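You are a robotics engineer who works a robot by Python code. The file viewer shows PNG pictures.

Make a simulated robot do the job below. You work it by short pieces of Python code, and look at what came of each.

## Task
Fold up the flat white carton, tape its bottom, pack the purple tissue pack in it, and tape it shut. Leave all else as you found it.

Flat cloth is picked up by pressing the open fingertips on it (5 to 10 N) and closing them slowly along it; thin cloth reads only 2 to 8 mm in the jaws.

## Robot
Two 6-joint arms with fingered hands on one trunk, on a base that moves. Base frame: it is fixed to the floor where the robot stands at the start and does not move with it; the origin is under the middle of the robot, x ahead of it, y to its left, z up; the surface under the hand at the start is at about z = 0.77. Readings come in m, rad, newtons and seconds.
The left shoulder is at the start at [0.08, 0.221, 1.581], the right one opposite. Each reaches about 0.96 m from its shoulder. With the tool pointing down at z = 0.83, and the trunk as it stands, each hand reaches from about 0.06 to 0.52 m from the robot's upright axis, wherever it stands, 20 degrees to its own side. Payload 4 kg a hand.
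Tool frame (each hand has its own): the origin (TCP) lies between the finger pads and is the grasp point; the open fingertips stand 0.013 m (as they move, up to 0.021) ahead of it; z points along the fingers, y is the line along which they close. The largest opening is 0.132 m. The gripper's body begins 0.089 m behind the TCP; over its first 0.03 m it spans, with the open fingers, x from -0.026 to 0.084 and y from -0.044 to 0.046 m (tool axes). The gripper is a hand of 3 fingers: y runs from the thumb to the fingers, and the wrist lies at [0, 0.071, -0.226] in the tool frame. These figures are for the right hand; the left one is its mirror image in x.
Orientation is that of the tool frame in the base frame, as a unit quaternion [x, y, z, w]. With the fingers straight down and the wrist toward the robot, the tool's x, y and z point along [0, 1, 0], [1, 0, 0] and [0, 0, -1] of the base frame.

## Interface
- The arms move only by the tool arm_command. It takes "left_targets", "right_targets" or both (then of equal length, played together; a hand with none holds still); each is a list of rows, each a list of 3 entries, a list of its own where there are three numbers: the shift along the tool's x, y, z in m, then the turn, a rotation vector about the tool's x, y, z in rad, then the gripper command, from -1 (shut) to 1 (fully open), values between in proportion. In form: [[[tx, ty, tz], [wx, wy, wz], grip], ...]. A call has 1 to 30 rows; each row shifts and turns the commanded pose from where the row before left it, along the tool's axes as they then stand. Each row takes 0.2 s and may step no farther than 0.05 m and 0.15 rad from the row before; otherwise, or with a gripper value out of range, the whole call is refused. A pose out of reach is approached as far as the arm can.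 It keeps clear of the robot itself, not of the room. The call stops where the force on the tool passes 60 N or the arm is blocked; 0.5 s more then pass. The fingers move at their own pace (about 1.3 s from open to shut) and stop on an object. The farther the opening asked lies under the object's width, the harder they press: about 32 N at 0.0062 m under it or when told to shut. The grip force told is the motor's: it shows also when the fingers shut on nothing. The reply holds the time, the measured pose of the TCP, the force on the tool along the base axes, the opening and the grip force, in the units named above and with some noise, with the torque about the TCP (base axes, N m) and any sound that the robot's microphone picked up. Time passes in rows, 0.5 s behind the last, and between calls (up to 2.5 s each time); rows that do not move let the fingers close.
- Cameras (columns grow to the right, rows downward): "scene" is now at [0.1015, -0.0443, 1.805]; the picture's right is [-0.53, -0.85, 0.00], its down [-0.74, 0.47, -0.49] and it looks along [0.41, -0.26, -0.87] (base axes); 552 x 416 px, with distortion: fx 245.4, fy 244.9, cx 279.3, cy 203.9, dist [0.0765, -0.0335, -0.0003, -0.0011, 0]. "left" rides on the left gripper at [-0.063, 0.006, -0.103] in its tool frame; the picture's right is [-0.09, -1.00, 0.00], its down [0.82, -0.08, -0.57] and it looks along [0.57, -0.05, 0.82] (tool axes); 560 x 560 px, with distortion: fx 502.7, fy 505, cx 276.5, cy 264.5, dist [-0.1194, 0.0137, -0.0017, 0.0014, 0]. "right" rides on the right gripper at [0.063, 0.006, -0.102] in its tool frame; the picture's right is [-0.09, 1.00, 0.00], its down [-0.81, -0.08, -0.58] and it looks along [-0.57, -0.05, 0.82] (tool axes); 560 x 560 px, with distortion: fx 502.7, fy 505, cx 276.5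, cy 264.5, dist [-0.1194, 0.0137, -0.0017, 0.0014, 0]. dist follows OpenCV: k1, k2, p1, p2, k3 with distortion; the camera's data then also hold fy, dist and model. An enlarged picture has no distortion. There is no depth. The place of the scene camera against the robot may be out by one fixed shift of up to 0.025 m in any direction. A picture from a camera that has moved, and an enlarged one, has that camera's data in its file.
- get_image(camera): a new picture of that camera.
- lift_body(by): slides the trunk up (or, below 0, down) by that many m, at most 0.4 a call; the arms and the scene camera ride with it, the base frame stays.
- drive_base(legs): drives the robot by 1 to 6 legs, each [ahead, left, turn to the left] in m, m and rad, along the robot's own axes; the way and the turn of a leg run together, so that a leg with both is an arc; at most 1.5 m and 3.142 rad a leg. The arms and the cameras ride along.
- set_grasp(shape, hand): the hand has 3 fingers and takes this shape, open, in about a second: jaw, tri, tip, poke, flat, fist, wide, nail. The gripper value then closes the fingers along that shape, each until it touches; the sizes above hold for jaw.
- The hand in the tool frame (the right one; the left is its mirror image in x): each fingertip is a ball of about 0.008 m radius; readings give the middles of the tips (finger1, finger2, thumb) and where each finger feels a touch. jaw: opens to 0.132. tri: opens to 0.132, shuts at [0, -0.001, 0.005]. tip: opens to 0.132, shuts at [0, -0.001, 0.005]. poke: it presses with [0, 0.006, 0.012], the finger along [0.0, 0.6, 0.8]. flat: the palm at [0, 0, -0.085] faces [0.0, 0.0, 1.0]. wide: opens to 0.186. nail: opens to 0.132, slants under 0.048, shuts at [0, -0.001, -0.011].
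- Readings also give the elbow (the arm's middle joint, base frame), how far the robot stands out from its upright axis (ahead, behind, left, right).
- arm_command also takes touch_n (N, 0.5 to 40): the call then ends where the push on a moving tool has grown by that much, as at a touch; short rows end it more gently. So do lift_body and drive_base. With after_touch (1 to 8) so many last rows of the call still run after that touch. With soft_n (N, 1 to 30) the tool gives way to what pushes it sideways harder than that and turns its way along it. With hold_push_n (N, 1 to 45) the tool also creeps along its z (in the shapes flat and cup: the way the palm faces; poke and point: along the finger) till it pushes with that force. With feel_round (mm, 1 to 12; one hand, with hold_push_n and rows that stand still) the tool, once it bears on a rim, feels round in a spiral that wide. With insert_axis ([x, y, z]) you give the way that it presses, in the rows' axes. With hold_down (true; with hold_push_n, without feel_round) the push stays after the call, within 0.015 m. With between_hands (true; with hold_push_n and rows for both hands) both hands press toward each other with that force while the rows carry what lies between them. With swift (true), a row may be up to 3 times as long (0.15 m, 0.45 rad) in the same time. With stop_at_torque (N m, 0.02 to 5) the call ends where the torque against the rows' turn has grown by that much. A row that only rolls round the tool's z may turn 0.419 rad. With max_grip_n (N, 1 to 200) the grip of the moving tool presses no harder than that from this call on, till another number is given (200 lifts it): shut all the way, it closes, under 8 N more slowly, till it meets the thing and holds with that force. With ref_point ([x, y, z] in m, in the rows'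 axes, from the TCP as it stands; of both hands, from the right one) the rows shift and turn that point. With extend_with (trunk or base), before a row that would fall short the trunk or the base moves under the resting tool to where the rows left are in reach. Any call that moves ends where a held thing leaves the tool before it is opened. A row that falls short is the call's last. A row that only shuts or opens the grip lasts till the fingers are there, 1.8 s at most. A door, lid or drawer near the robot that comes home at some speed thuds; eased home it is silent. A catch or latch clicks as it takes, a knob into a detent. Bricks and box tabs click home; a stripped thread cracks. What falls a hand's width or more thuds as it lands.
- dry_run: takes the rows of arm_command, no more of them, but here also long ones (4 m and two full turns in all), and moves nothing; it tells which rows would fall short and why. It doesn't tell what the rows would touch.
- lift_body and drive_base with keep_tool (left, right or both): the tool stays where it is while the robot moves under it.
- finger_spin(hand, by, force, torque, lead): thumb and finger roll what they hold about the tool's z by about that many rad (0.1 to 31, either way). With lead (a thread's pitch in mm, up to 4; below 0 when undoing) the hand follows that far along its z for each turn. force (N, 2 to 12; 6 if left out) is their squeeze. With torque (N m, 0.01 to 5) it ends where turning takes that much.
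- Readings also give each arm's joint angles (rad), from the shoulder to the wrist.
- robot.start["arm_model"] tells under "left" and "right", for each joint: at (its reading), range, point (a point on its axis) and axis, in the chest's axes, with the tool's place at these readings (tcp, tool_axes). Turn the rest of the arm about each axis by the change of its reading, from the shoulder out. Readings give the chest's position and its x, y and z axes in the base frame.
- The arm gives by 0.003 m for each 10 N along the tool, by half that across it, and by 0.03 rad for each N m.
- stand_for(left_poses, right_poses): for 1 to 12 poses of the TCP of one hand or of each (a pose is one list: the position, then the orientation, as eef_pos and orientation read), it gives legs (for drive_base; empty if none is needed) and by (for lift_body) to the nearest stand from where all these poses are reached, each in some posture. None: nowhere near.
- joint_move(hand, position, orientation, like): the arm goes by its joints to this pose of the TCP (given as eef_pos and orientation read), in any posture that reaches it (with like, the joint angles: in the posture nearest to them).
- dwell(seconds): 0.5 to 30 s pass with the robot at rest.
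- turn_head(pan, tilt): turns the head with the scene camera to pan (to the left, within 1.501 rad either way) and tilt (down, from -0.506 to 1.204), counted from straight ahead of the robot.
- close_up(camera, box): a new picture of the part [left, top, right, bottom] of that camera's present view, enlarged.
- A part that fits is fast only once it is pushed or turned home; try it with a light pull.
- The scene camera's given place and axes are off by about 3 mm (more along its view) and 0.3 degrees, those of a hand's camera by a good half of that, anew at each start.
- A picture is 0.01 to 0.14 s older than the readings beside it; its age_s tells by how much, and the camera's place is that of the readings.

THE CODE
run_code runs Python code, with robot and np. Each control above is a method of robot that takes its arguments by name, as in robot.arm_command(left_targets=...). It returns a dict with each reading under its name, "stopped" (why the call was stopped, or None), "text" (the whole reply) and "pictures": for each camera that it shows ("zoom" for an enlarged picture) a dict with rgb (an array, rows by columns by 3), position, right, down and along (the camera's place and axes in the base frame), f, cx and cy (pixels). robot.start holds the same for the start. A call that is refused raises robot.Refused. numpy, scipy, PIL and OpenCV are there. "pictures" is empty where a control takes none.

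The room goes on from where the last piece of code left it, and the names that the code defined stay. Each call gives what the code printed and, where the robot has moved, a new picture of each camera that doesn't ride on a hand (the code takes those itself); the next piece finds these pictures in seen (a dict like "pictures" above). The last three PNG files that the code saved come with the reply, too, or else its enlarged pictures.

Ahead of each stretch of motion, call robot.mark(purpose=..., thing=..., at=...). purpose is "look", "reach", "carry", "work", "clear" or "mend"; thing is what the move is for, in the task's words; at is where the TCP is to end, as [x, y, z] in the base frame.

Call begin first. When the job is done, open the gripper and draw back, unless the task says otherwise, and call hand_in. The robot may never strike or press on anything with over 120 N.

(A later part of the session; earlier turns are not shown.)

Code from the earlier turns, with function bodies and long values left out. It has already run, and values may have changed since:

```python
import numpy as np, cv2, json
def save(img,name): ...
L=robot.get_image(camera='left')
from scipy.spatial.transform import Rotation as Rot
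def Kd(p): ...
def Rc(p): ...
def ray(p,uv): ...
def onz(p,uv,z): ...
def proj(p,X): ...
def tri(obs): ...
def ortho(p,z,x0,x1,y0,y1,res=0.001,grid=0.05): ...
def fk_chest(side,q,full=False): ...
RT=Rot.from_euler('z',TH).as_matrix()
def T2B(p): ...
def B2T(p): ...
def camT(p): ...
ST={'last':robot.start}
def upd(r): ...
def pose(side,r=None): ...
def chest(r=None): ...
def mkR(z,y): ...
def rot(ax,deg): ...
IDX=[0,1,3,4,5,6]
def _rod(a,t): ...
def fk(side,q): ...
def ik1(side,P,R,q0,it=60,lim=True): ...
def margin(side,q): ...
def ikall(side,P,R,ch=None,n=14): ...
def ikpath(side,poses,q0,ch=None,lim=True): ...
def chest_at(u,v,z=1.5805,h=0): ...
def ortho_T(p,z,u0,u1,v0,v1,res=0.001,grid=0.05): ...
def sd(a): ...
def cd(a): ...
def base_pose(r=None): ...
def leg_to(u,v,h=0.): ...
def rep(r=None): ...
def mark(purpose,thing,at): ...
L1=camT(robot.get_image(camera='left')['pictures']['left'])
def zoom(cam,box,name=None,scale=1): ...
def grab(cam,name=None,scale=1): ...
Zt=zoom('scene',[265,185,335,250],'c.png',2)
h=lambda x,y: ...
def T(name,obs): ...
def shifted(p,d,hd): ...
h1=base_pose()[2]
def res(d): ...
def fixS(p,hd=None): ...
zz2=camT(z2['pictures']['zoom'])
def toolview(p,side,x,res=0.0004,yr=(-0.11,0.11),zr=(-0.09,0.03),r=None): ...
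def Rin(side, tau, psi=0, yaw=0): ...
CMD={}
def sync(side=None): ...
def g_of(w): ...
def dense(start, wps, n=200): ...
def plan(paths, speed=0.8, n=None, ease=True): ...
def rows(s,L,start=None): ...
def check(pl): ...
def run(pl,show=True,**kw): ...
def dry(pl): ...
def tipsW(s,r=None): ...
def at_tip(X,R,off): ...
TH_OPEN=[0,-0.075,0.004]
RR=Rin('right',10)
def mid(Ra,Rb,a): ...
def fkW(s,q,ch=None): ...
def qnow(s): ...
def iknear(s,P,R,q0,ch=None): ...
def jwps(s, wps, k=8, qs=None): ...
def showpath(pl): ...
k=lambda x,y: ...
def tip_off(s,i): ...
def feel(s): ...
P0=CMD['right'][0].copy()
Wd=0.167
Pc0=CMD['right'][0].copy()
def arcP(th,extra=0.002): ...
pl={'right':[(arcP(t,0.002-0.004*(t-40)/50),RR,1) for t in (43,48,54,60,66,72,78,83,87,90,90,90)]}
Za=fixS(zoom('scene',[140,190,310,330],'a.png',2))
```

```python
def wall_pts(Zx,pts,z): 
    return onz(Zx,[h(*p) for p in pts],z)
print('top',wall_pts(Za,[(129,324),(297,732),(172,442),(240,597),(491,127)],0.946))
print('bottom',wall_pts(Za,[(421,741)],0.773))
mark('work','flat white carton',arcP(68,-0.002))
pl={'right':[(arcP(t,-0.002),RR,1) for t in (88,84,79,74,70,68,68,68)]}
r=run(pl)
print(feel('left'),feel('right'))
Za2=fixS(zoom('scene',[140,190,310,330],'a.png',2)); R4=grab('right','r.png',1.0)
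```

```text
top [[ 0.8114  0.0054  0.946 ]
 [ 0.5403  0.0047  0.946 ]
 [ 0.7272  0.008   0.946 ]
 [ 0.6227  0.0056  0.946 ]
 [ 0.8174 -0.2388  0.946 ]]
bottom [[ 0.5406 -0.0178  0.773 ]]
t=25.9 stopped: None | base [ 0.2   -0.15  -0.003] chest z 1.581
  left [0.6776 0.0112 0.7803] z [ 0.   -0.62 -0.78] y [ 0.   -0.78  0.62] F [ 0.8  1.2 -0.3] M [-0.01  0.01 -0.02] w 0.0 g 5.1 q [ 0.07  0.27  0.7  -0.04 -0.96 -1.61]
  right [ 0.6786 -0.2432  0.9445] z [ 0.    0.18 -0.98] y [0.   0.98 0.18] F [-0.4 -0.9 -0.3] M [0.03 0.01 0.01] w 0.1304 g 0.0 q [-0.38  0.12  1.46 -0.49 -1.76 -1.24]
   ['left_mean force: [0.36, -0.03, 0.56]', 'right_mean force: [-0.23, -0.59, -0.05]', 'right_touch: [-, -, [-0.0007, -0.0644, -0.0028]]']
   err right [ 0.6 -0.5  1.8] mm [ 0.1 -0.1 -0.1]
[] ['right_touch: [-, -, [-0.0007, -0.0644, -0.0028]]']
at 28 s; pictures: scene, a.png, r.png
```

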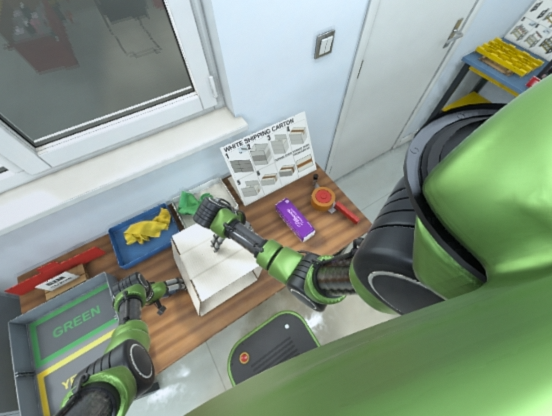

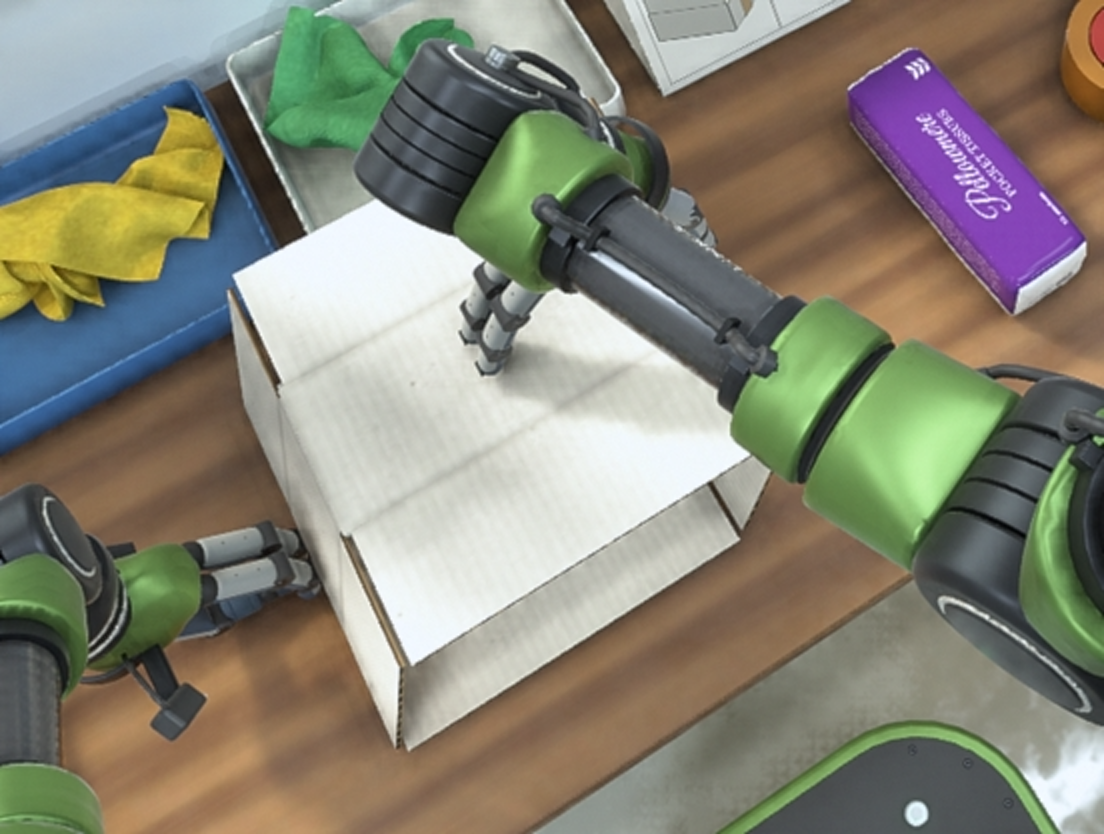

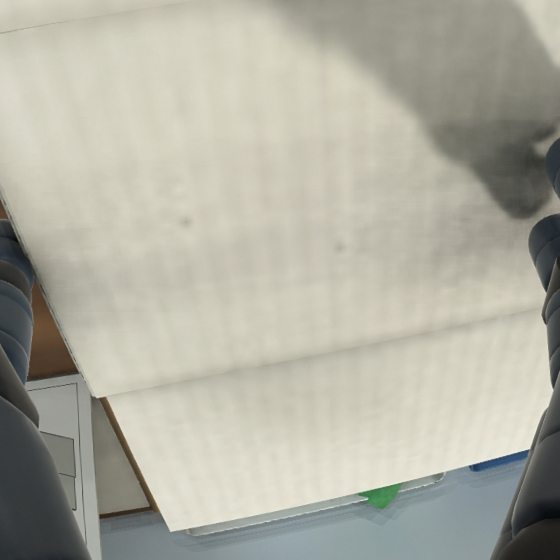

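```python
mark('work','flat white carton',[0.678,-0.12,0.94])
r=upd(robot.lift_body(by=-0.06,keep_tool='both')); rep(); sync()
CON=[0,-0.0662,-0.0028]
def rpose(th,tau):
    R=Rin('right',tau); c=np.array([0.678,-0.009-0.258-0.172*cd(th),0.773+0.172*sd(th)])
    return (at_tip(c,R,CON),R,1)
print(rpose(76,10)[0],CMD['right'][0])
def lpose(tau,v,z): return (np.array([0.678,v,z]),Rin('left',tau),-1)
pl=plan({'right':[rpose(90,16),rpose(105,21),rpose(120,25)],'left':[lpose(52,0.013,0.795),lpose(64,0.024,0.808),lpose(70,0.036,0.813)]},speed=0.45)
check(pl)
r=run(pl); print(feel('left'),feel('right'))
Za=fixS(zoom('scene',[120,185,290,330],'a.png',2)); L4=grab('left','l.png',1.0)
```

```text
t=30.2 stopped: None | base [ 0.2   -0.15  -0.003] chest z 1.524
  left [0.6779 0.0116 0.7807] z [ 0.   -0.62 -0.79] y [ 0.   -0.79  0.62] F [ 0.8 -0.5 -0.1] M [ 0.01  0.01 -0.01] w 0.0 g 16.5 q [ 0.07  0.13  1.08 -0.04 -1.21 -1.62]
  right [ 0.678  -0.243   0.9444] z [ 0.    0.18 -0.98] y [0.   0.98 0.18] F [0.3 0.1 0. ] M [-0.04 -0.05 -0.02] w 0.1314 g 0.0 q [-0.39  0.12  1.63 -0.51 -1.91 -1.32]
   ['right_touch: [-, -, [-0.0007, -0.0643, -0.002]]']
[ 0.678  -0.2429  0.9486] [ 0.678  -0.243   0.9444]
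 check right n 11 maxerr 0.0002 minmargin 0.07 maxdq 0.04 end q [-0.51  0.2   1.54 -0.24 -1.85 -1.12]
 check left n 11 maxerr 0.0001 minmargin 0.55 maxdq 0.08 end q [ 0.37  0.37  0.58  0.52 -1.2  -2.19]
t=33.5 stopped: None | base [ 0.2   -0.15  -0.003] chest z 1.521
  left [0.6774 0.0373 0.8118] z [-0.   -0.94 -0.34] y [ 0.   -0.34  0.94] F [-0.5  1.5 -1.8] M [0.   0.   0.03] w 0.0 g 31.5 q [ 0.38  0.35  0.62  0.52 -1.23 -2.19]
  right [ 0.6791 -0.1207  0.9455] z [-0.01  0.42 -0.91] y [0.   0.91 0.42] F [-0.7 -1.2  1.1] M [-0.14  0.    0.02] w 0.132 g 0.1 q [-0.51  0.2   1.54 -0.24 -1.87 -1.12]
   ['left_touch: [[-0.0115, 0.0246, -0.0037], [0.0123, 0.0237, -0.0039], -]', 'right_touch: [-, -, [0.0003, -0.0698, 0.0103]]']
   err right [ 1.1 -0.8 -1.9] mm [-0.4  0.4 -0.1]
   err left [-0.6  1.3 -1.2] mm [-0.   0.1 -0.2]
['left_touch: [[-0.0115, 0.0246, -0.0037], [0.0123, 0.0237, -0.0039], -]'] ['right_touch: [-, -, [0.0003, -0.0698, 0.0103]]']
at 36 s; pictures: scene, a.png, l.png
```

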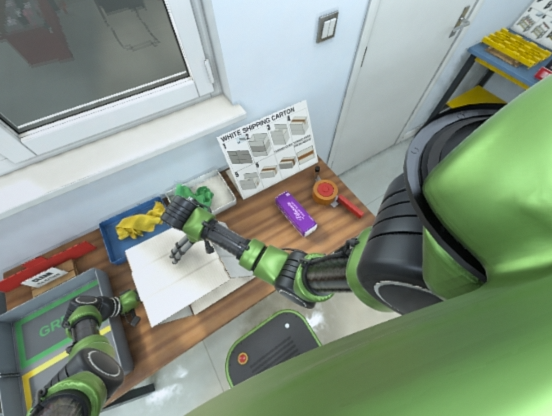

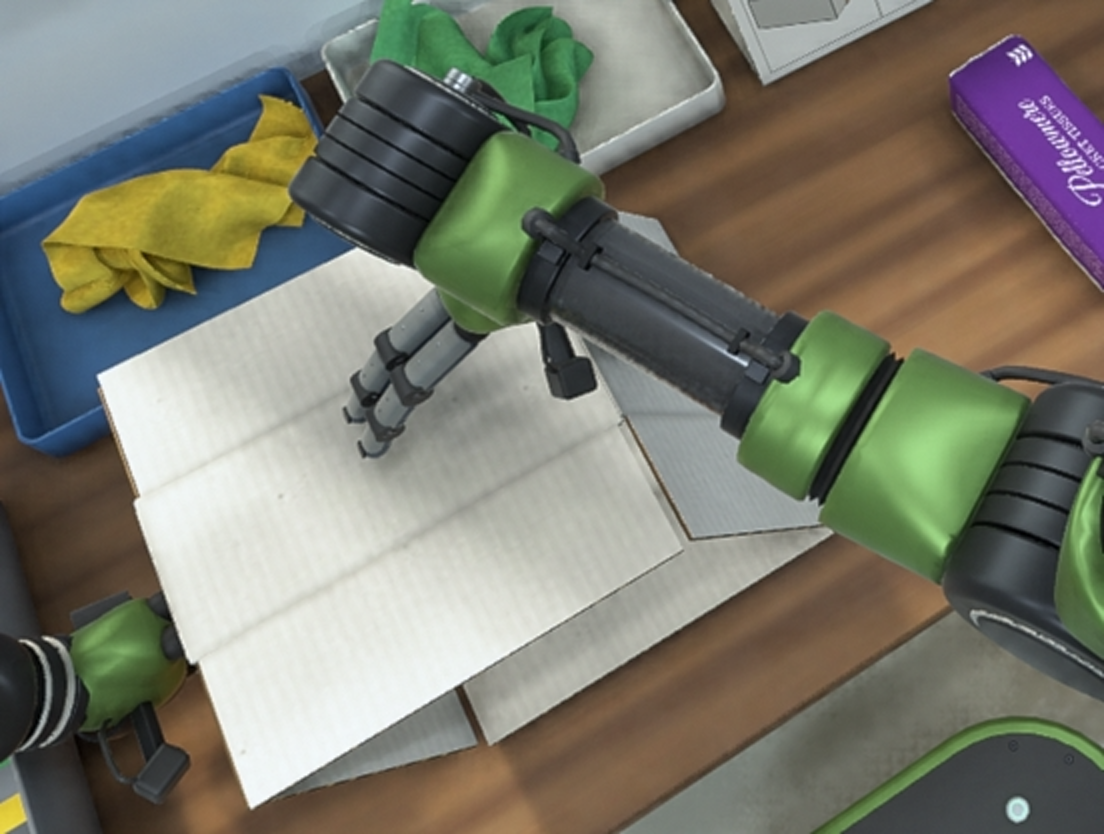

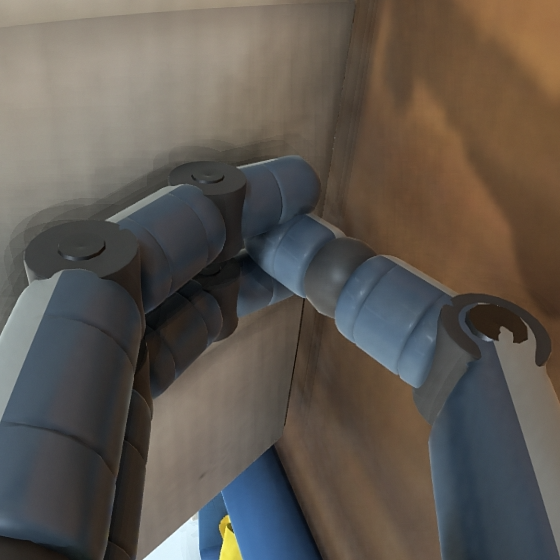

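```python
print('top',wall_pts(Za,[(97,376),(251,808),(683,549)],0.921))
print('bottom',wall_pts(Za,[(490,743),(832,533)],0.773))
mark('clear','flat white carton',rpose(80,40)[0])
pl=plan({'right':[rpose(106,29),rpose(93,34),rpose(80,40)]},speed=0.4)
check(pl)
r=run(pl); print(feel('left'),feel('right'))
Za=fixS(zoom('scene',[125,185,295,330],'a.png',2)); R4=grab('right','r.png',1.0)
```

```text
top [[ 0.8207  0.085   0.921 ]
 [ 0.5441  0.083   0.921 ]
 [ 0.5425 -0.1654  0.921 ]]
bottom [[ 0.5433 -0.0031  0.773 ]
 [ 0.5416 -0.2472  0.773 ]]
 check right n 9 maxerr 0.0002 minmargin 0.13 maxdq 0.07 end q [-0.09  0.06  1.78  0.   -1.83 -1.48]
t=38.6 stopped: None | base [ 0.2   -0.15  -0.003] chest z 1.521
  left [0.6788 0.0365 0.8119] z [-0.   -0.94 -0.34] y [ 0.   -0.34  0.94] F [-0.4 -0.3  0.6] M [ 0.01 -0.04 -0.02] w 0.0 g 31.9 q [ 0.38  0.35  0.62  0.52 -1.23 -2.19]
  right [ 0.6808 -0.2453  0.982 ] z [-0.    0.64 -0.77] y [0.   0.77 0.64] F [ 0.  -0.1  0.3] M [0.01 0.03 0.03] w 0.1319 g 0.0 q [-0.1   0.05  1.78 -0.   -1.84 -1.48]
   err right [ 2.8 -0.9 -0.8] mm [ 0.   0.2 -0.1]
[] []
at 41 s; pictures: scene, a.png, r.png
```

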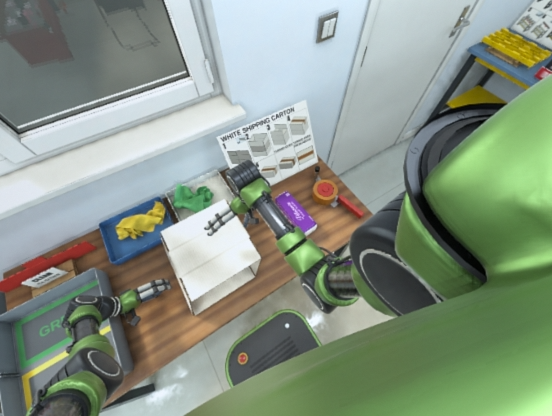

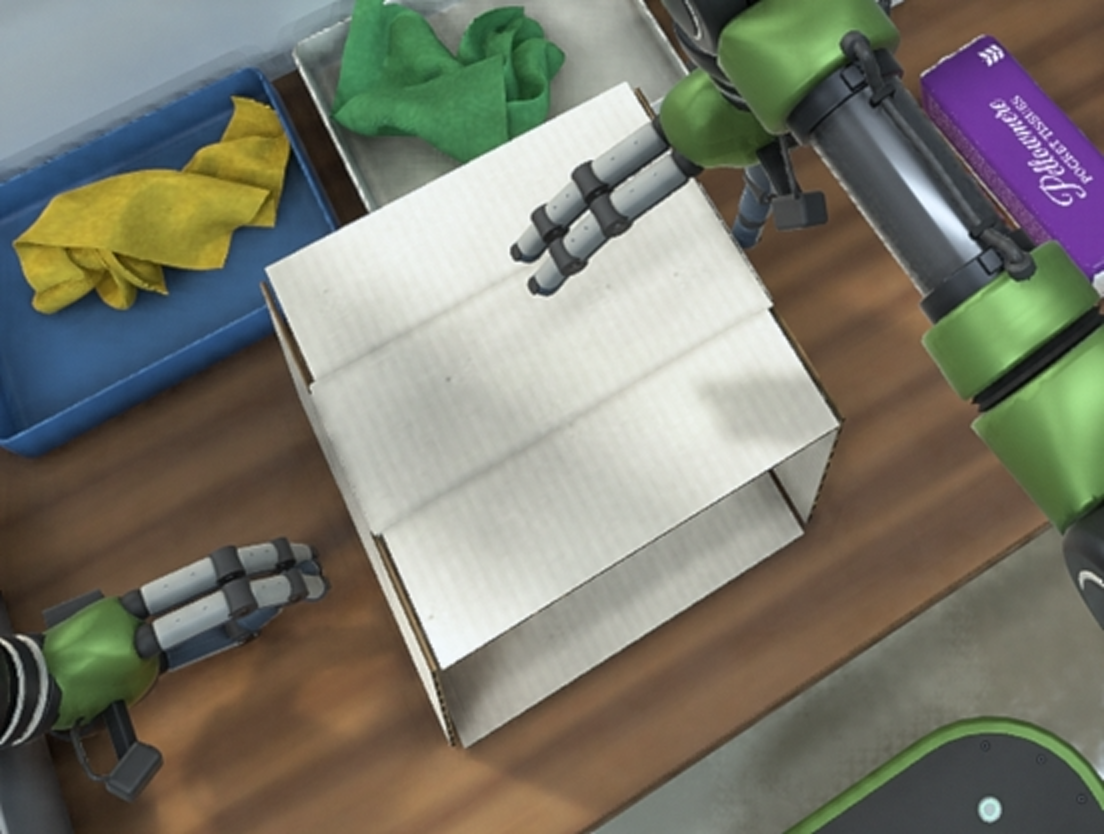

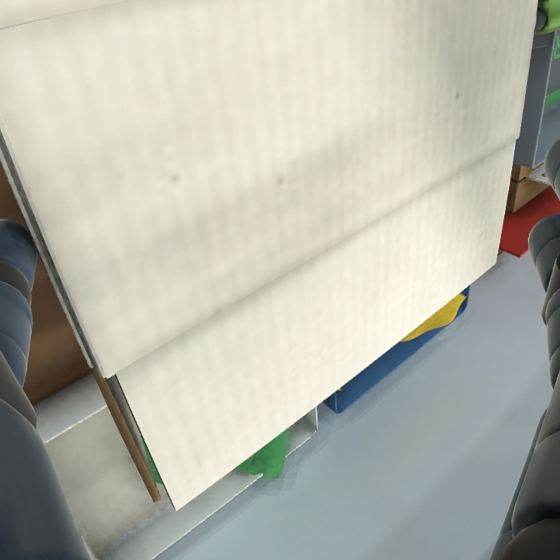

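```python
for zt in (0.940,0.944,0.948):
    t=wall_pts(Za,[(265,268),(442,672),(840,427),(625,82),(310,387),(372,535),(773,307)],zt); print(zt,t[:,:2].round(4).tolist())
print('bottom',wall_pts(Za,[(465,748),(803,534)],0.771))
T('far right flap corner',[(Za,h(625,82)),(R4,(177,511))])
T('far left flap corner',[(Za,h(265,268)),(R4,(496,264))])
T('spot',[(Za,h(449,379)),(R4,(457,96))])
T('spot',[(Za,h(676,273)),(R4,(175,178))])
Ze=fixS(zoom('scene',[180,285,215,320],'a.png',2)); Ze2=fixS(zoom('scene',[240,245,275,285],'b.png',2))
```

```text
0.94 [[0.8137, -0.0419], [0.5398, -0.043], [0.5416, -0.2876], [0.8155, -0.285], [0.7271, -0.0388], [0.6273, -0.038], [0.6266, -0.2907]]
0.944 [[0.8112, -0.0428], [0.5387, -0.0438], [0.5404, -0.2872], [0.8129, -0.2846], [0.725, -0.0396], [0.6257, -0.0388], [0.625, -0.2903]]
0.948 [[0.8087, -0.0436], [0.5375, -0.0446], [0.5392, -0.2868], [0.8104, -0.2842], [0.7229, -0.0404], [0.6241, -0.0397], [0.6233, -0.2899]]
bottom [[ 0.54   -0.0035  0.771 ]
 [ 0.5417 -0.2468  0.771 ]]
far right flap corner [ 0.8145 -0.2843  0.9412] [0.0006 0.0006]
far left flap corner [ 0.8133 -0.0423  0.9413] [0.0003 0.0003]
spot [ 0.6878 -0.1093  0.9418] [0.0002 0.0002]
spot [ 0.6738 -0.2512  0.9464] [0.0005 0.0005]
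at 44 s; pictures: a.png, b.png
```

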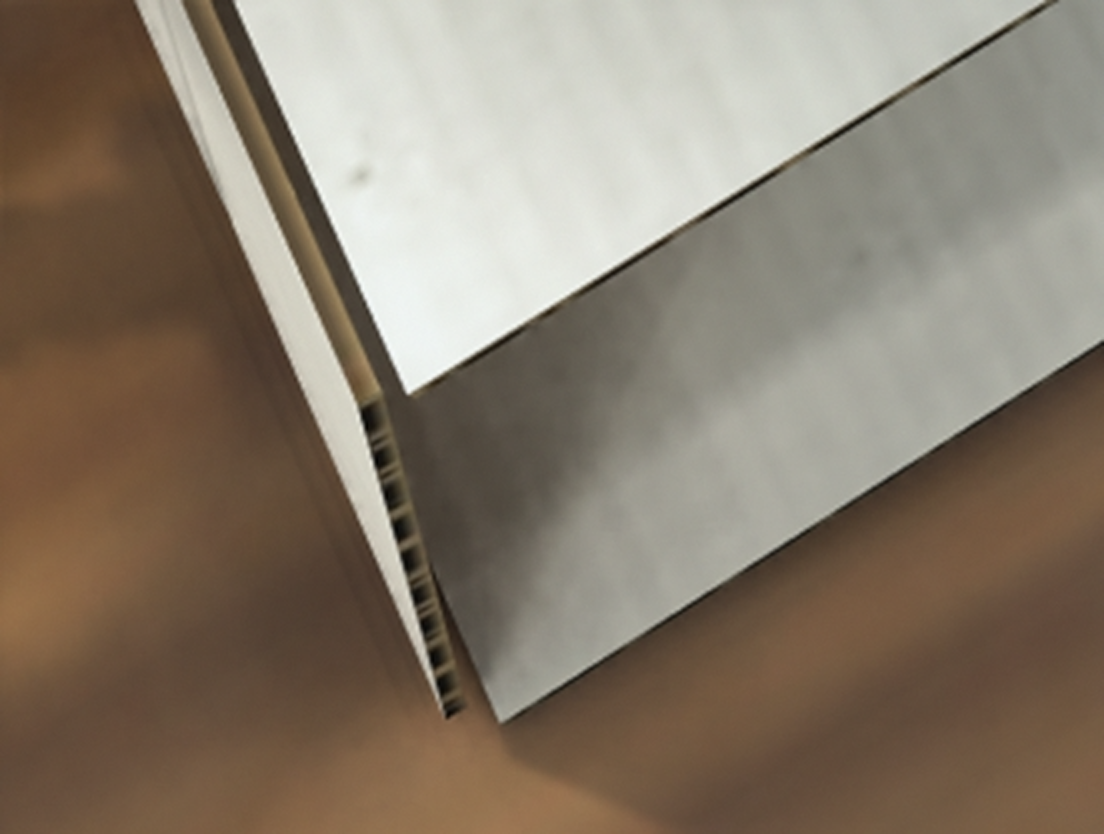

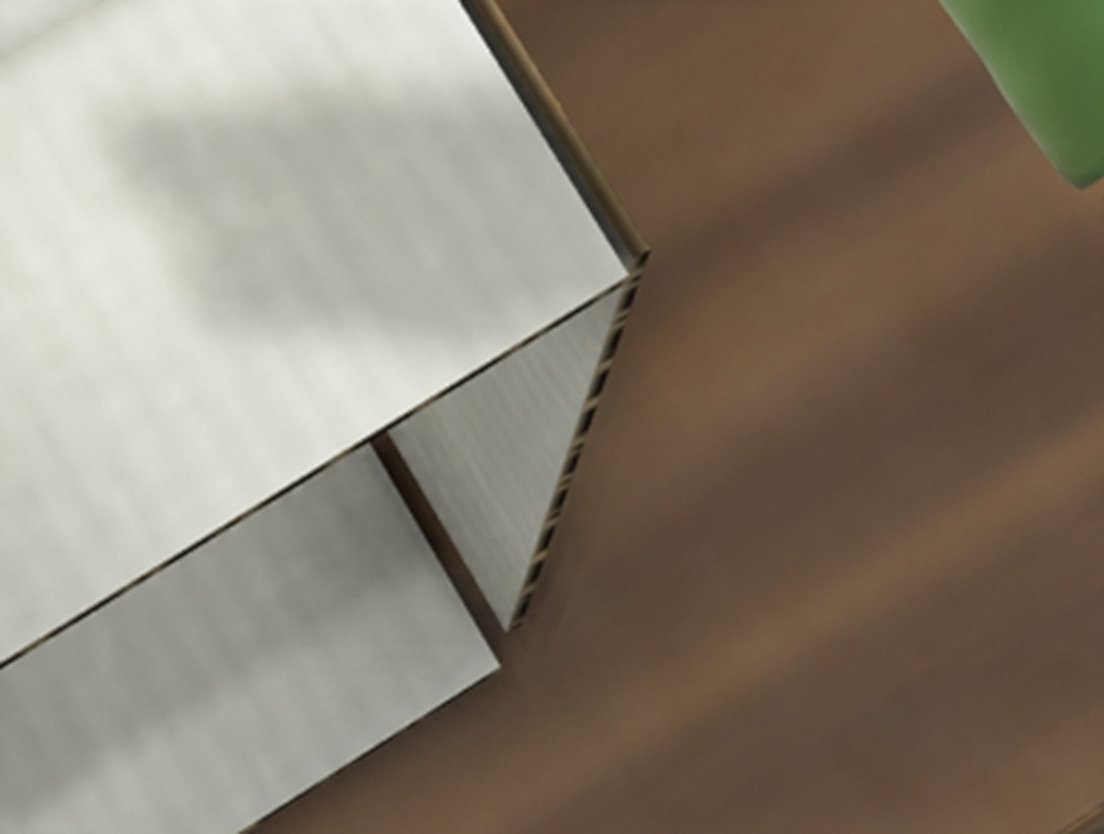

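```python
pl0=camT(L['pictures']['left'])
T('bin rim corner',[(pl0,(303,250)),(L1,(497,508))])
print(onz(L1,[(478,452),(155,436)],0.77), onz(pl0,[(299,196)],0.77))
S3=fixS(grab('scene'))
Zl=fixS(zoom('scene',[50,265,190,385],'a.png',2))
```

```text
bin rim corner [0.4974 0.2233 0.8403] [0.0014 0.0014]
[[0.4976 0.2253 0.77  ]
 [0.8635 0.2227 0.77  ]] [[0.4965 0.2218 0.77  ]]
at 46 s; pictures: a.png
```

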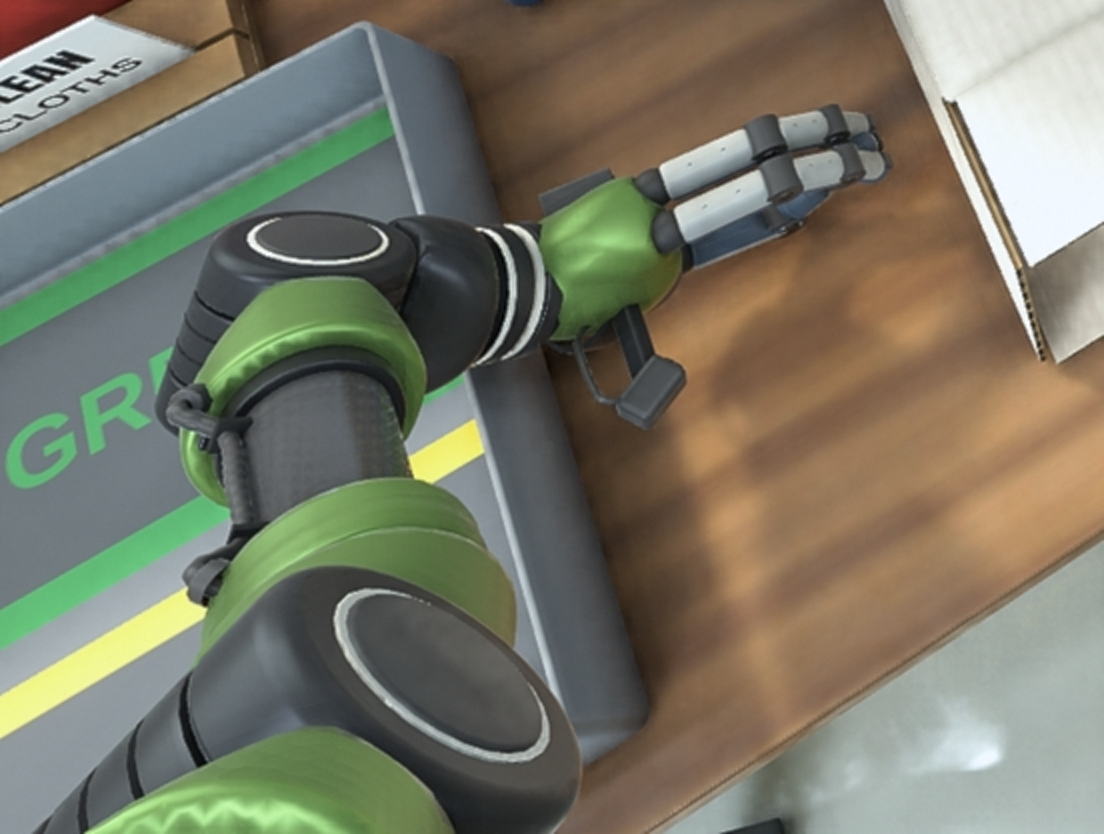

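```python
def rball(th,vA,tau=40,rad=0.158):
    R=Rin('right',tau); c=np.array([0.677,vA-0.258-rad*cd(th),0.773+rad*sd(th)])
    return (at_tip(c,R,TH_OPEN),R,1)
mark('work','flat white carton',rball(131,-0.05)[0])
pl=plan({'right':[rball(88,0.0),rball(105,-0.013),rball(120,-0.031),rball(131,-0.05)],
         'left':[lpose(76,0.02,0.818),lpose(80,0.017,0.82),lpose(80,0.017,0.82),lpose(80,0.017,0.82)]},speed=0.4)
check(pl)
r=run(pl); print(feel('left'),feel('right'))
Za=fixS(zoom('scene',[120,185,290,330],'a.png',2))
```

```text
check right n 8 maxerr 0.0001 minmargin 0.17 maxdq 0.05 end q [-0.32  0.1   1.61  0.   -1.71 -1.25]
 check left n 8 maxerr 0.0104 minmargin 0.24 maxdq 0.17 end q [ 0.38  0.47  0.32  0.69 -1.19 -2.34]
t=49.3 stopped: None | base [ 0.2   -0.15  -0.003] chest z 1.520
  left [0.6766 0.0201 0.8196] z [-0.   -0.98 -0.21] y [ 0.   -0.21  0.98] F [ 0.4  0.9 -0.9] M [-0.04  0.02  0.  ] w 0.0 g 31.6 q [ 0.38  0.57  0.12  0.7  -1.09 -2.41]
  right [ 0.6789 -0.1491  0.9408] z [-0.    0.64 -0.77] y [0.   0.77 0.64] F [ 1.1 -1.3  3.2] M [-0.14  0.01  0.03] w 0.132 g 0.0 q [-0.33  0.1   1.62 -0.   -1.71 -1.25]
   ['left_touch: [[-0.0111, 0.024, -0.0039], [0.0118, 0.0241, -0.005], -]', 'right_touch: [-, -, [0.0001, -0.0736, 0.0124]]']
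   err right [ 1.9  0.3 -2.7] mm [-0.3  0.1 -0. ]
   err left [-1.4  3.1 -0.4] mm [ 2.1  0.1 -0.2]
['left_touch: [[-0.0111, 0.024, -0.0039], [0.0118, 0.0241, -0.005], -]'] ['right_touch: [-, -, [0.0001, -0.0736, 0.0124]]']
at 50 s; pictures: scene, a.png
```

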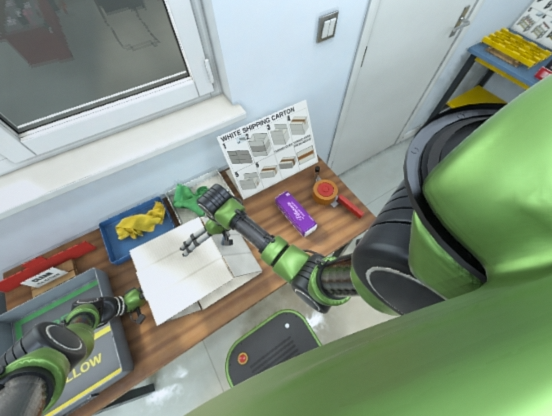

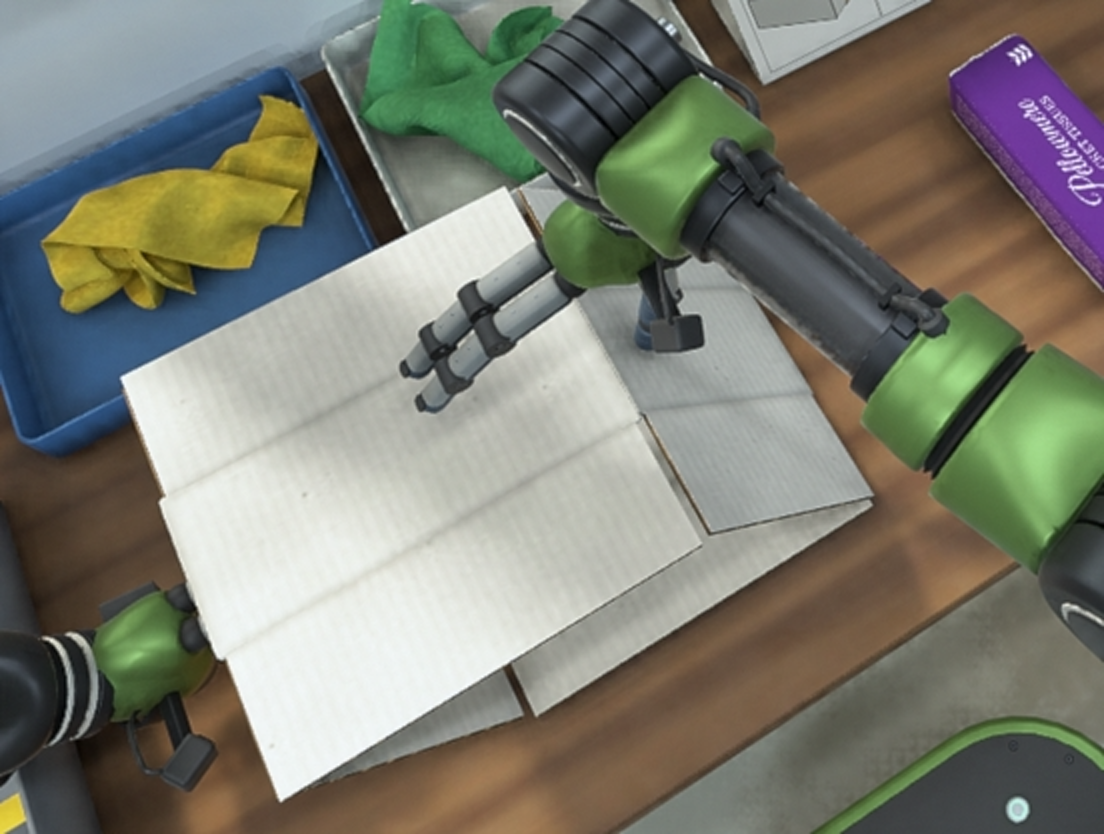

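```python
t=wall_pts(Za,[(121,378),(281,801),(701,546)],0.904); b=wall_pts(Za,[(537,715),(872,506)],0.771); print(t,b)
print(90+np.degrees(np.arcsin((t[1:,1].mean()-b[:,1].mean())/0.1695)))
for u0,zc in [(0.2,1.44),(0.2,1.42),(0.24,1.44),(0.24,1.42)]:
    ch=chest_at(u0,-0.15,zc); print('stand',u0,zc)
    for nm,s,P,R in [('Lp-35','left',[.676,-.02,.856],Rin('left',90,-35)),('Rp-35','right',[.676,-.31,.856],Rin('right',90,-35)),('Lp55','left',[.66,-.03,.905],Rin('left',90,55)),('Rp55','right',[.66,-.31,.905],Rin('right',90,55)),('Lp10','left',[.66,-.03,.95],Rin('left',90,10)),('Rp10','right',[.66,-.31,.95],Rin('right',90,10))]:
        sol=[q for q in ikall(s,P,R,ch,n=14) if q[5]<0]
        print('  ',nm,[(np.round(q[IDX],2).tolist(),round(margin(s,q),2)) for q in sol])
```

```text
[[ 0.8221  0.0788  0.904 ]
 [ 0.5438  0.0742  0.904 ]
 [ 0.5434 -0.1742  0.904 ]] [[ 0.5431 -0.0343  0.771 ]
 [ 0.5432 -0.2791  0.771 ]]
128.99372765762055
stand 0.2 1.44
   Lp-35 [([0.3, 0.36, 0.74, 0.7, -1.85, -1.66], 0.15)]
   Rp-35 [([0.36, 0.41, 0.67, 0.66, -1.86, -1.71], 0.14)]
   Lp55 [([0.37, -0.04, 1.37, 1.24, -1.27, -2.8], 0.21)]
   Rp55 [([0.47, -0.0, 1.33, 1.23, -1.36, -2.83], 0.17)]
   Lp10 [([0.33, 0.02, 1.52, 0.87, -1.7, -1.93], 0.31)]
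   Rp10 [([0.42, 0.06, 1.48, 0.86, -1.76, -2.0], 0.24)]
stand 0.2 1.42
   Lp-35 [([0.3, 0.31, 0.88, 0.72, -1.92, -1.59], 0.08)]
   Rp-35 [([0.36, 0.35, 0.82, 0.68, -1.94, -1.65], 0.06)]
   Lp55 [([0.37, -0.06, 1.45, 1.23, -1.29, -2.74], 0.27)]
   Rp55 [([0.47, -0.02, 1.41, 1.22, -1.38, -2.77], 0.23)]
   Lp10 [([0.33, 0.02, 1.59, 0.88, -1.74, -1.89], 0.27)]
   Rp10 [([0.42, 0.06, 1.54, 0.87, -1.8, -1.95], 0.21)]
stand 0.24 1.44
   Lp-35 [([0.33, 0.22, 0.95, 0.7, -1.92, -1.63], 0.08)]
   Rp-35 [([0.39, 0.25, 0.9, 0.66, -1.95, -1.69], 0.06)]
   Lp55 [([0.42, -0.14, 1.47, 1.24, -1.32, -2.81], 0.19)]
   Rp55 [([0.53, -0.1, 1.43, 1.22, -1.42, -2.85], 0.16)]
   Lp10 [([0.37, -0.08, 1.63, 0.87, -1.73, -1.95], 0.28)]
   Rp10 [([0.46, -0.04, 1.59, 0.86, -1.8, -2.02], 0.2)]
stand 0.24 1.42
   Lp-35 [([0.33, 0.18, 1.06, 0.72, -1.98, -1.57], 0.03)]
   Rp-35 []
   Lp55 [([0.42, -0.16, 1.55, 1.22, -1.34, -2.75], 0.25)]
   Rp55 [([0.53, -0.11, 1.51, 1.21, -1.44, -2.79], 0.21)]
   Lp10 [([0.37, -0.08, 1.7, 0.88, -1.77, -1.91], 0.24)]
   Rp10 [([0.46, -0.04, 1.65, 0.87, -1.84, -1.97], 0.16)]
at 50 s; pictures: none, as the robot has not moved
```

```python
ZtF=fixS(Zt,h1)
T('pack nl bottom',[(ZtF,h(588,733)),(zz2,(203,161))]); T('pack nl top',[(ZtF,h(598,676)),(zz2,(203,246))]); T('pack nr top',[(ZtF,h(740,578)),(zz2,(185,335))])
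mark('reach','white carton',[0.677,-0.32,0.865])
r=upd(robot.lift_body(by=-0.08,keep_tool='both')); rep(); sync()
G8=g_of(0.08)
RLp=Rin('left',90,-35); RRp=Rin('right',90,-35)
pl=plan({'right':[rball(108,-0.04,48),rball(84,-0.04,62),(np.array([0.677,-0.335,0.92]),Rin('right',85,-15),0.6),(np.array([0.677,-0.322,0.865]),RRp,G8)],
         'left':[(np.array([0.678,0.02,0.822]),Rin('left',80),-1),(np.array([0.678,0.02,0.835]),Rin('left',83,-8),-0.8),(np.array([0.677,0.015,0.858]),Rin('left',88,-24),-0.2),(np.array([0.677,0.005,0.865]),RLp,G8)]},speed=0.65)
check(pl); dry(pl)
```

```text
pack nl bottom [ 0.5737 -0.5033  0.7716] [0.0007 0.0007]
pack nl top [ 0.5731 -0.5016  0.8272] [0.0013 0.0013]
pack nr top [ 0.5773 -0.5633  0.824 ] [0.0012 0.0012]
t=52.0 stopped: None | base [ 0.2   -0.15  -0.003] chest z 1.516
  left [0.6778 0.0199 0.8203] z [-0.   -0.98 -0.21] y [ 0.   -0.21  0.98] F [-0.4  0.5 -0.8] M [-0.03  0.   -0.02] w 0.0 g 31.8 q [ 0.38  0.62  0.03  0.71 -1.06 -2.44]
  right [ 0.679  -0.149   0.9404] z [ 0.    0.64 -0.77] y [0.   0.77 0.64] F [-0.3 -1.4  1.1] M [-0.12  0.01  0.  ] w 0.1319 g 0.1 q [-0.33  0.09  1.62 -0.   -1.72 -1.25]
   ['left_touch: [[-0.0109, 0.0235, -0.0041], [0.0116, 0.0241, -0.0035], -]', 'right_touch: [-, -, [0.0, -0.0729, 0.0116]]']
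 check right n 16 maxerr 0.0392 minmargin 0.18 maxdq 0.35 end q [ 0.38  0.46  0.43  0.59 -1.73 -1.84]
 check left n 16 maxerr 0.0367 minmargin 0.00 maxdq 0.11 end q [ 0.35  0.63  0.07  0.61 -1.55 -1.93]
left hand would fall short: row 7, 9, 11 (row 7: the arm is stretched; short by 0.004 m and 0.052 rad; the last pose is in reach with the trunk moved by -0.05 m; with extend_with the robot looks for a place from which the rows are in reach)
right hand would fall short: row 14, 15, 16 (row 14: the arm is stretched; short by 0.013 m and 0.07 rad; the last pose is in reach with the trunk moved by -0.05 m; with extend_with the robot looks for a place from which the rows are in reach)
left fingertips at the last pose, as now bent (base frame): [[0.64, -0.187, 0.871], [0.658, -0.193, 0.858], [0.65, -0.188, 0.865]]
right fingertips at the last pose, as now bent (base frame): [[0.592, -0.504, 0.932], [0.611, -0.51, 0.918], [0.52, -0.484, 0.803]]
at 54 s; pictures: scene
```

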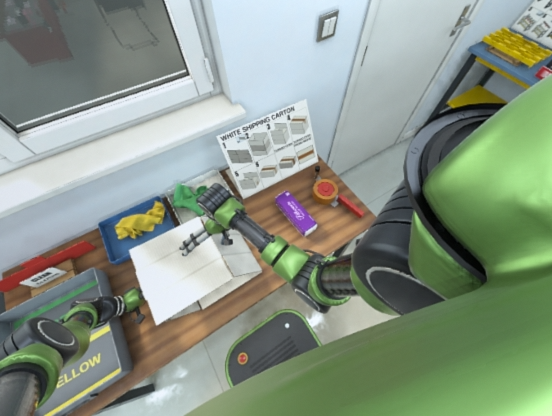

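```python
dz=0.076
mark('reach','white carton',[0.677,-0.322,0.865+dz])
pl=plan({'right':[rball(108,-0.04,48),rball(84,-0.04,62),(np.array([0.677,-0.33,0.955]),Rin('right',83,-15),0.6),(np.array([0.677,-0.322,0.865+dz]),RRp,G8)]},speed=0.65)
check(pl); r=run(pl)
def jmove(s,P,R,like=None):
    kw=dict(hand=s,position=[float(x) for x in T2B(P)],orientation=[float(x) for x in Rot.from_matrix(RT@R).as_quat()])
    if like is not None: kw['like']=[float(x) for x in like]
    r=upd(robot.joint_move(**kw)); rep(r); sync(s); print('   err',np.round((pose(s)[0]-P)*1000,1)); return r
PLp=np.array([0.677,0.012,0.865+dz])
print([q.round(2) for q in ikall('left',PLp,RLp,n=20)])
Za=fixS(zoom('scene',[125,185,295,330],'a.png',2))
```

```text
check right n 16 maxerr 0.0002 minmargin 0.11 maxdq 0.13 end q [ 0.38  0.41  0.69  0.65 -1.9  -1.72]
t=58.3 stopped: None | base [ 0.2   -0.15  -0.003] chest z 1.516
  left [0.677  0.0191 0.819 ] z [-0.   -0.98 -0.21] y [ 0.   -0.21  0.98] F [ 0.1  0.1 -0.1] M [-0.02 -0.02  0.04] w 0.0 g 32.2 q [ 0.38  0.62  0.02  0.71 -1.05 -2.44]
  right [ 0.6771 -0.3222  0.9405] z [-0.  1.  0.] y [ 0.58 -0.    0.82] F [ 0.1  0.  -0.5] M [-0.02 -0.02  0.03] w 0.0745 g 0.1 q [ 0.38  0.4   0.7   0.65 -1.9  -1.72]
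   err right [ 0.1 -0.2 -0.5] mm [0.3 0.1 0.2]
[array([ 0.37,  0.38,  0.  ,  0.74, -2.48,  1.9 ,  1.45]), array([ 0.37,  0.38,  0.  ,  0.74,  0.66, -1.9 , -1.69])]
at 60 s; pictures: scene, a.png
```

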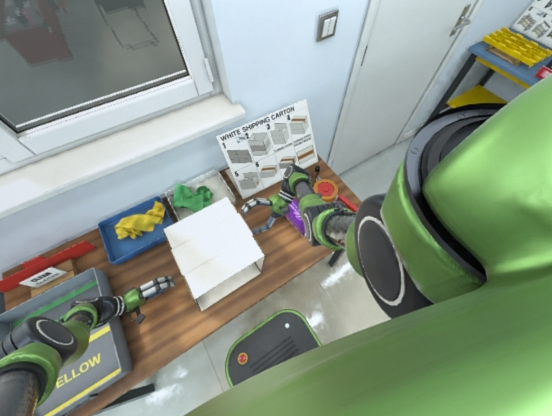

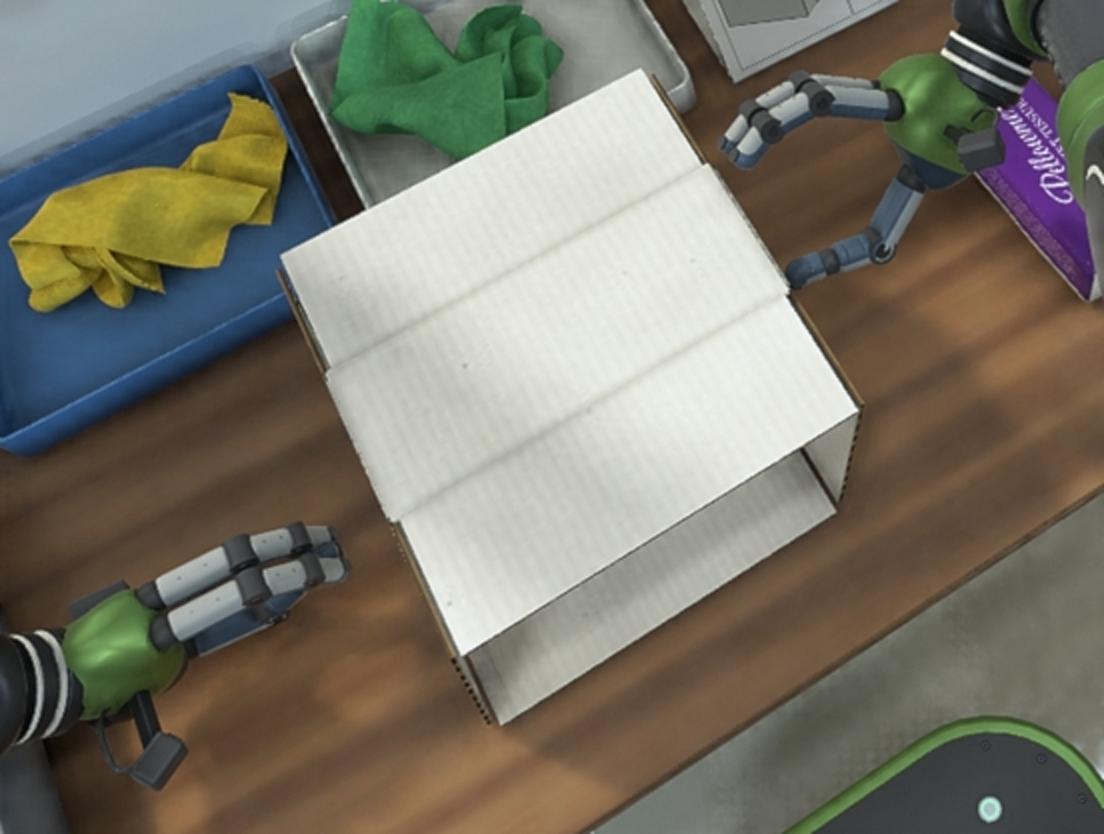

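```python
t=wall_pts(Za,[(281,256),(462,657),(858,411),(642,68),(327,374),(389,522),(790,292),(710,164)],0.9445); b=wall_pts(Za,[(503,725),(836,511)],0.771); print(t,b)
print(90+np.degrees(np.arcsin((t[1:3,1].mean()-b[:,1].mean())/0.1695)))
qa=qnow('left'); qb=np.array([0.37,0.38,0,0.74,0.66,-1.9,-1.69])
for a in np.linspace(0,1,7): P,R,pts=fkW('left',qa+a*(qb-qa)); print(P,R[:,2].round(2),pts[5])
```

```text
[[ 0.8111 -0.0548  0.9445]
 [ 0.5391 -0.0568  0.9445]
 [ 0.5421 -0.3004  0.9445]
 [ 0.814  -0.2984  0.9445]
 [ 0.7253 -0.0519  0.9445]
 [ 0.626  -0.0506  0.9445]
 [ 0.6265 -0.3033  0.9445]
 [ 0.7282 -0.303   0.9445]] [[ 0.5391 -0.0299  0.771 ]
 [ 0.5425 -0.2731  0.771 ]]
80.81052100323178
[0.6754 0.0207 0.8196] [-0.   -0.98 -0.21] [0.6758 0.2264 0.9363]
[0.6836 0.0168 0.8392] [ 0.01 -0.99 -0.14] [0.6867 0.23   0.9414]
[0.6885 0.0142 0.8594] [ 0.02 -1.   -0.09] [0.6961 0.233  0.9487]
[0.6902 0.0127 0.8798] [ 0.03 -1.   -0.05] [0.7039 0.2353 0.9582]
[0.6888 0.012  0.9001] [ 0.02 -1.   -0.02] [0.7099 0.237  0.9698]
[0.6842 0.0121 0.92  ] [ 0.02 -1.   -0.  ] [0.7142 0.2379 0.9833]
[0.6765 0.0127 0.9396] [ 0. -1. -0.] [0.7165 0.2381 0.9986]
at 60 s; pictures: none, as the robot has not moved
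```

```python
mark('reach','white carton',[0.677,0.0,0.865])
jmove('left',PLp,RLp,like=qb)
r=upd(robot.lift_body(by=-dz)); rep(); sync()
pl=plan({'left':[(np.array([0.677,-0.008,0.865]),RLp,G8)],'right':[(np.array([0.677,-0.321,0.865]),RRp,G8)]},n=4)
pl={s:L+[L[-1]] for s,L in pl.items()}
check(pl); r=run(pl); print(tipsW('left'),tipsW('right'),feel('left'),feel('right'))
L5=grab('left','l.png',1.0); R5=grab('right','r.png',1.0)
```

```text
t=62.1 stopped: None | base [ 0.2   -0.15  -0.003] chest z 1.517
  left [0.6781 0.0118 0.9402] z [ 0. -1. -0.] y [0.57 0.   0.82] F [-0.4 -0.5  0.6] M [0.01 0.   0.01] w 0.0 g 32.4 q [ 0.37  0.38  0.75  0.66 -1.91 -1.7 ]
  right [ 0.6772 -0.3227  0.9406] z [-0.    1.    0.01] y [ 0.57 -0.    0.82] F [ 1.5 -0.2  0. ] M [0.01 0.01 0.01] w 0.0791 g 0.0 q [ 0.38  0.4   0.7   0.65 -1.9  -1.72]
   err [ 1.1 -0.2 -0.8]
t=64.1 stopped: None | base [ 0.2   -0.15  -0.003] chest z 1.441
  left [0.6773 0.0133 0.8651] z [ 0. -1.  0.] y [0.57 0.   0.82] F [ 0.1 -0.7  0.2] M [-0.02  0.02  0.01] w 0.0 g 32.5 q [ 0.37  0.38  0.74  0.66 -1.91 -1.69]
  right [ 0.6778 -0.3239  0.8643] z [-0.    1.    0.01] y [ 0.57 -0.    0.82] F [ 0.3 -0.3  0.3] M [ 0.01  0.02 -0.02] w 0.0791 g 0.0 q [ 0.38  0.4   0.7   0.65 -1.9  -1.72]
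 check left n 5 maxerr 0.0000 minmargin 0.11 maxdq 0.01 end q [ 0.33  0.36  0.78  0.69 -1.89 -1.65]
 check right n 5 maxerr 0.0000 minmargin 0.11 maxdq 0.01 end q [ 0.38  0.41  0.69  0.65 -1.9  -1.72]
t=66.1 stopped: None | base [ 0.2   -0.15  -0.003] chest z 1.441
  left [ 0.6768 -0.0094  0.865 ] z [ 0. -1.  0.] y [0.57 0.   0.82] F [-0.1 -0.4  0.5] M [ 0.01 -0.02 -0.05] w 0.0799 g 0.0 q [ 0.33  0.35  0.79  0.7  -1.9  -1.65]
  right [ 0.677  -0.3203  0.8643] z [-0.01  1.   -0.01] y [0.58 0.01 0.82] F [-0.5  0.5  0.1] M [-0.02 -0.04 -0.01] w 0.0791 g 0.1 q [ 0.38  0.39  0.74  0.65 -1.91 -1.7 ]
   err left [-0.2 -1.4 -0. ] mm [-0.1  0.1  0.1]
   err right [-0.   0.7 -0.7] mm [-0.4  0.1  0.3]
[[ 0.6944 -0.0157  0.9104]
 [ 0.7139 -0.0134  0.8965]
 [ 0.6494 -0.0132  0.8267]] [[ 0.6945 -0.315   0.9096]
 [ 0.7151 -0.3149  0.8971]
 [ 0.649  -0.3167  0.8239]] [] []
at 66 s; pictures: scene, l.png, r.png
```

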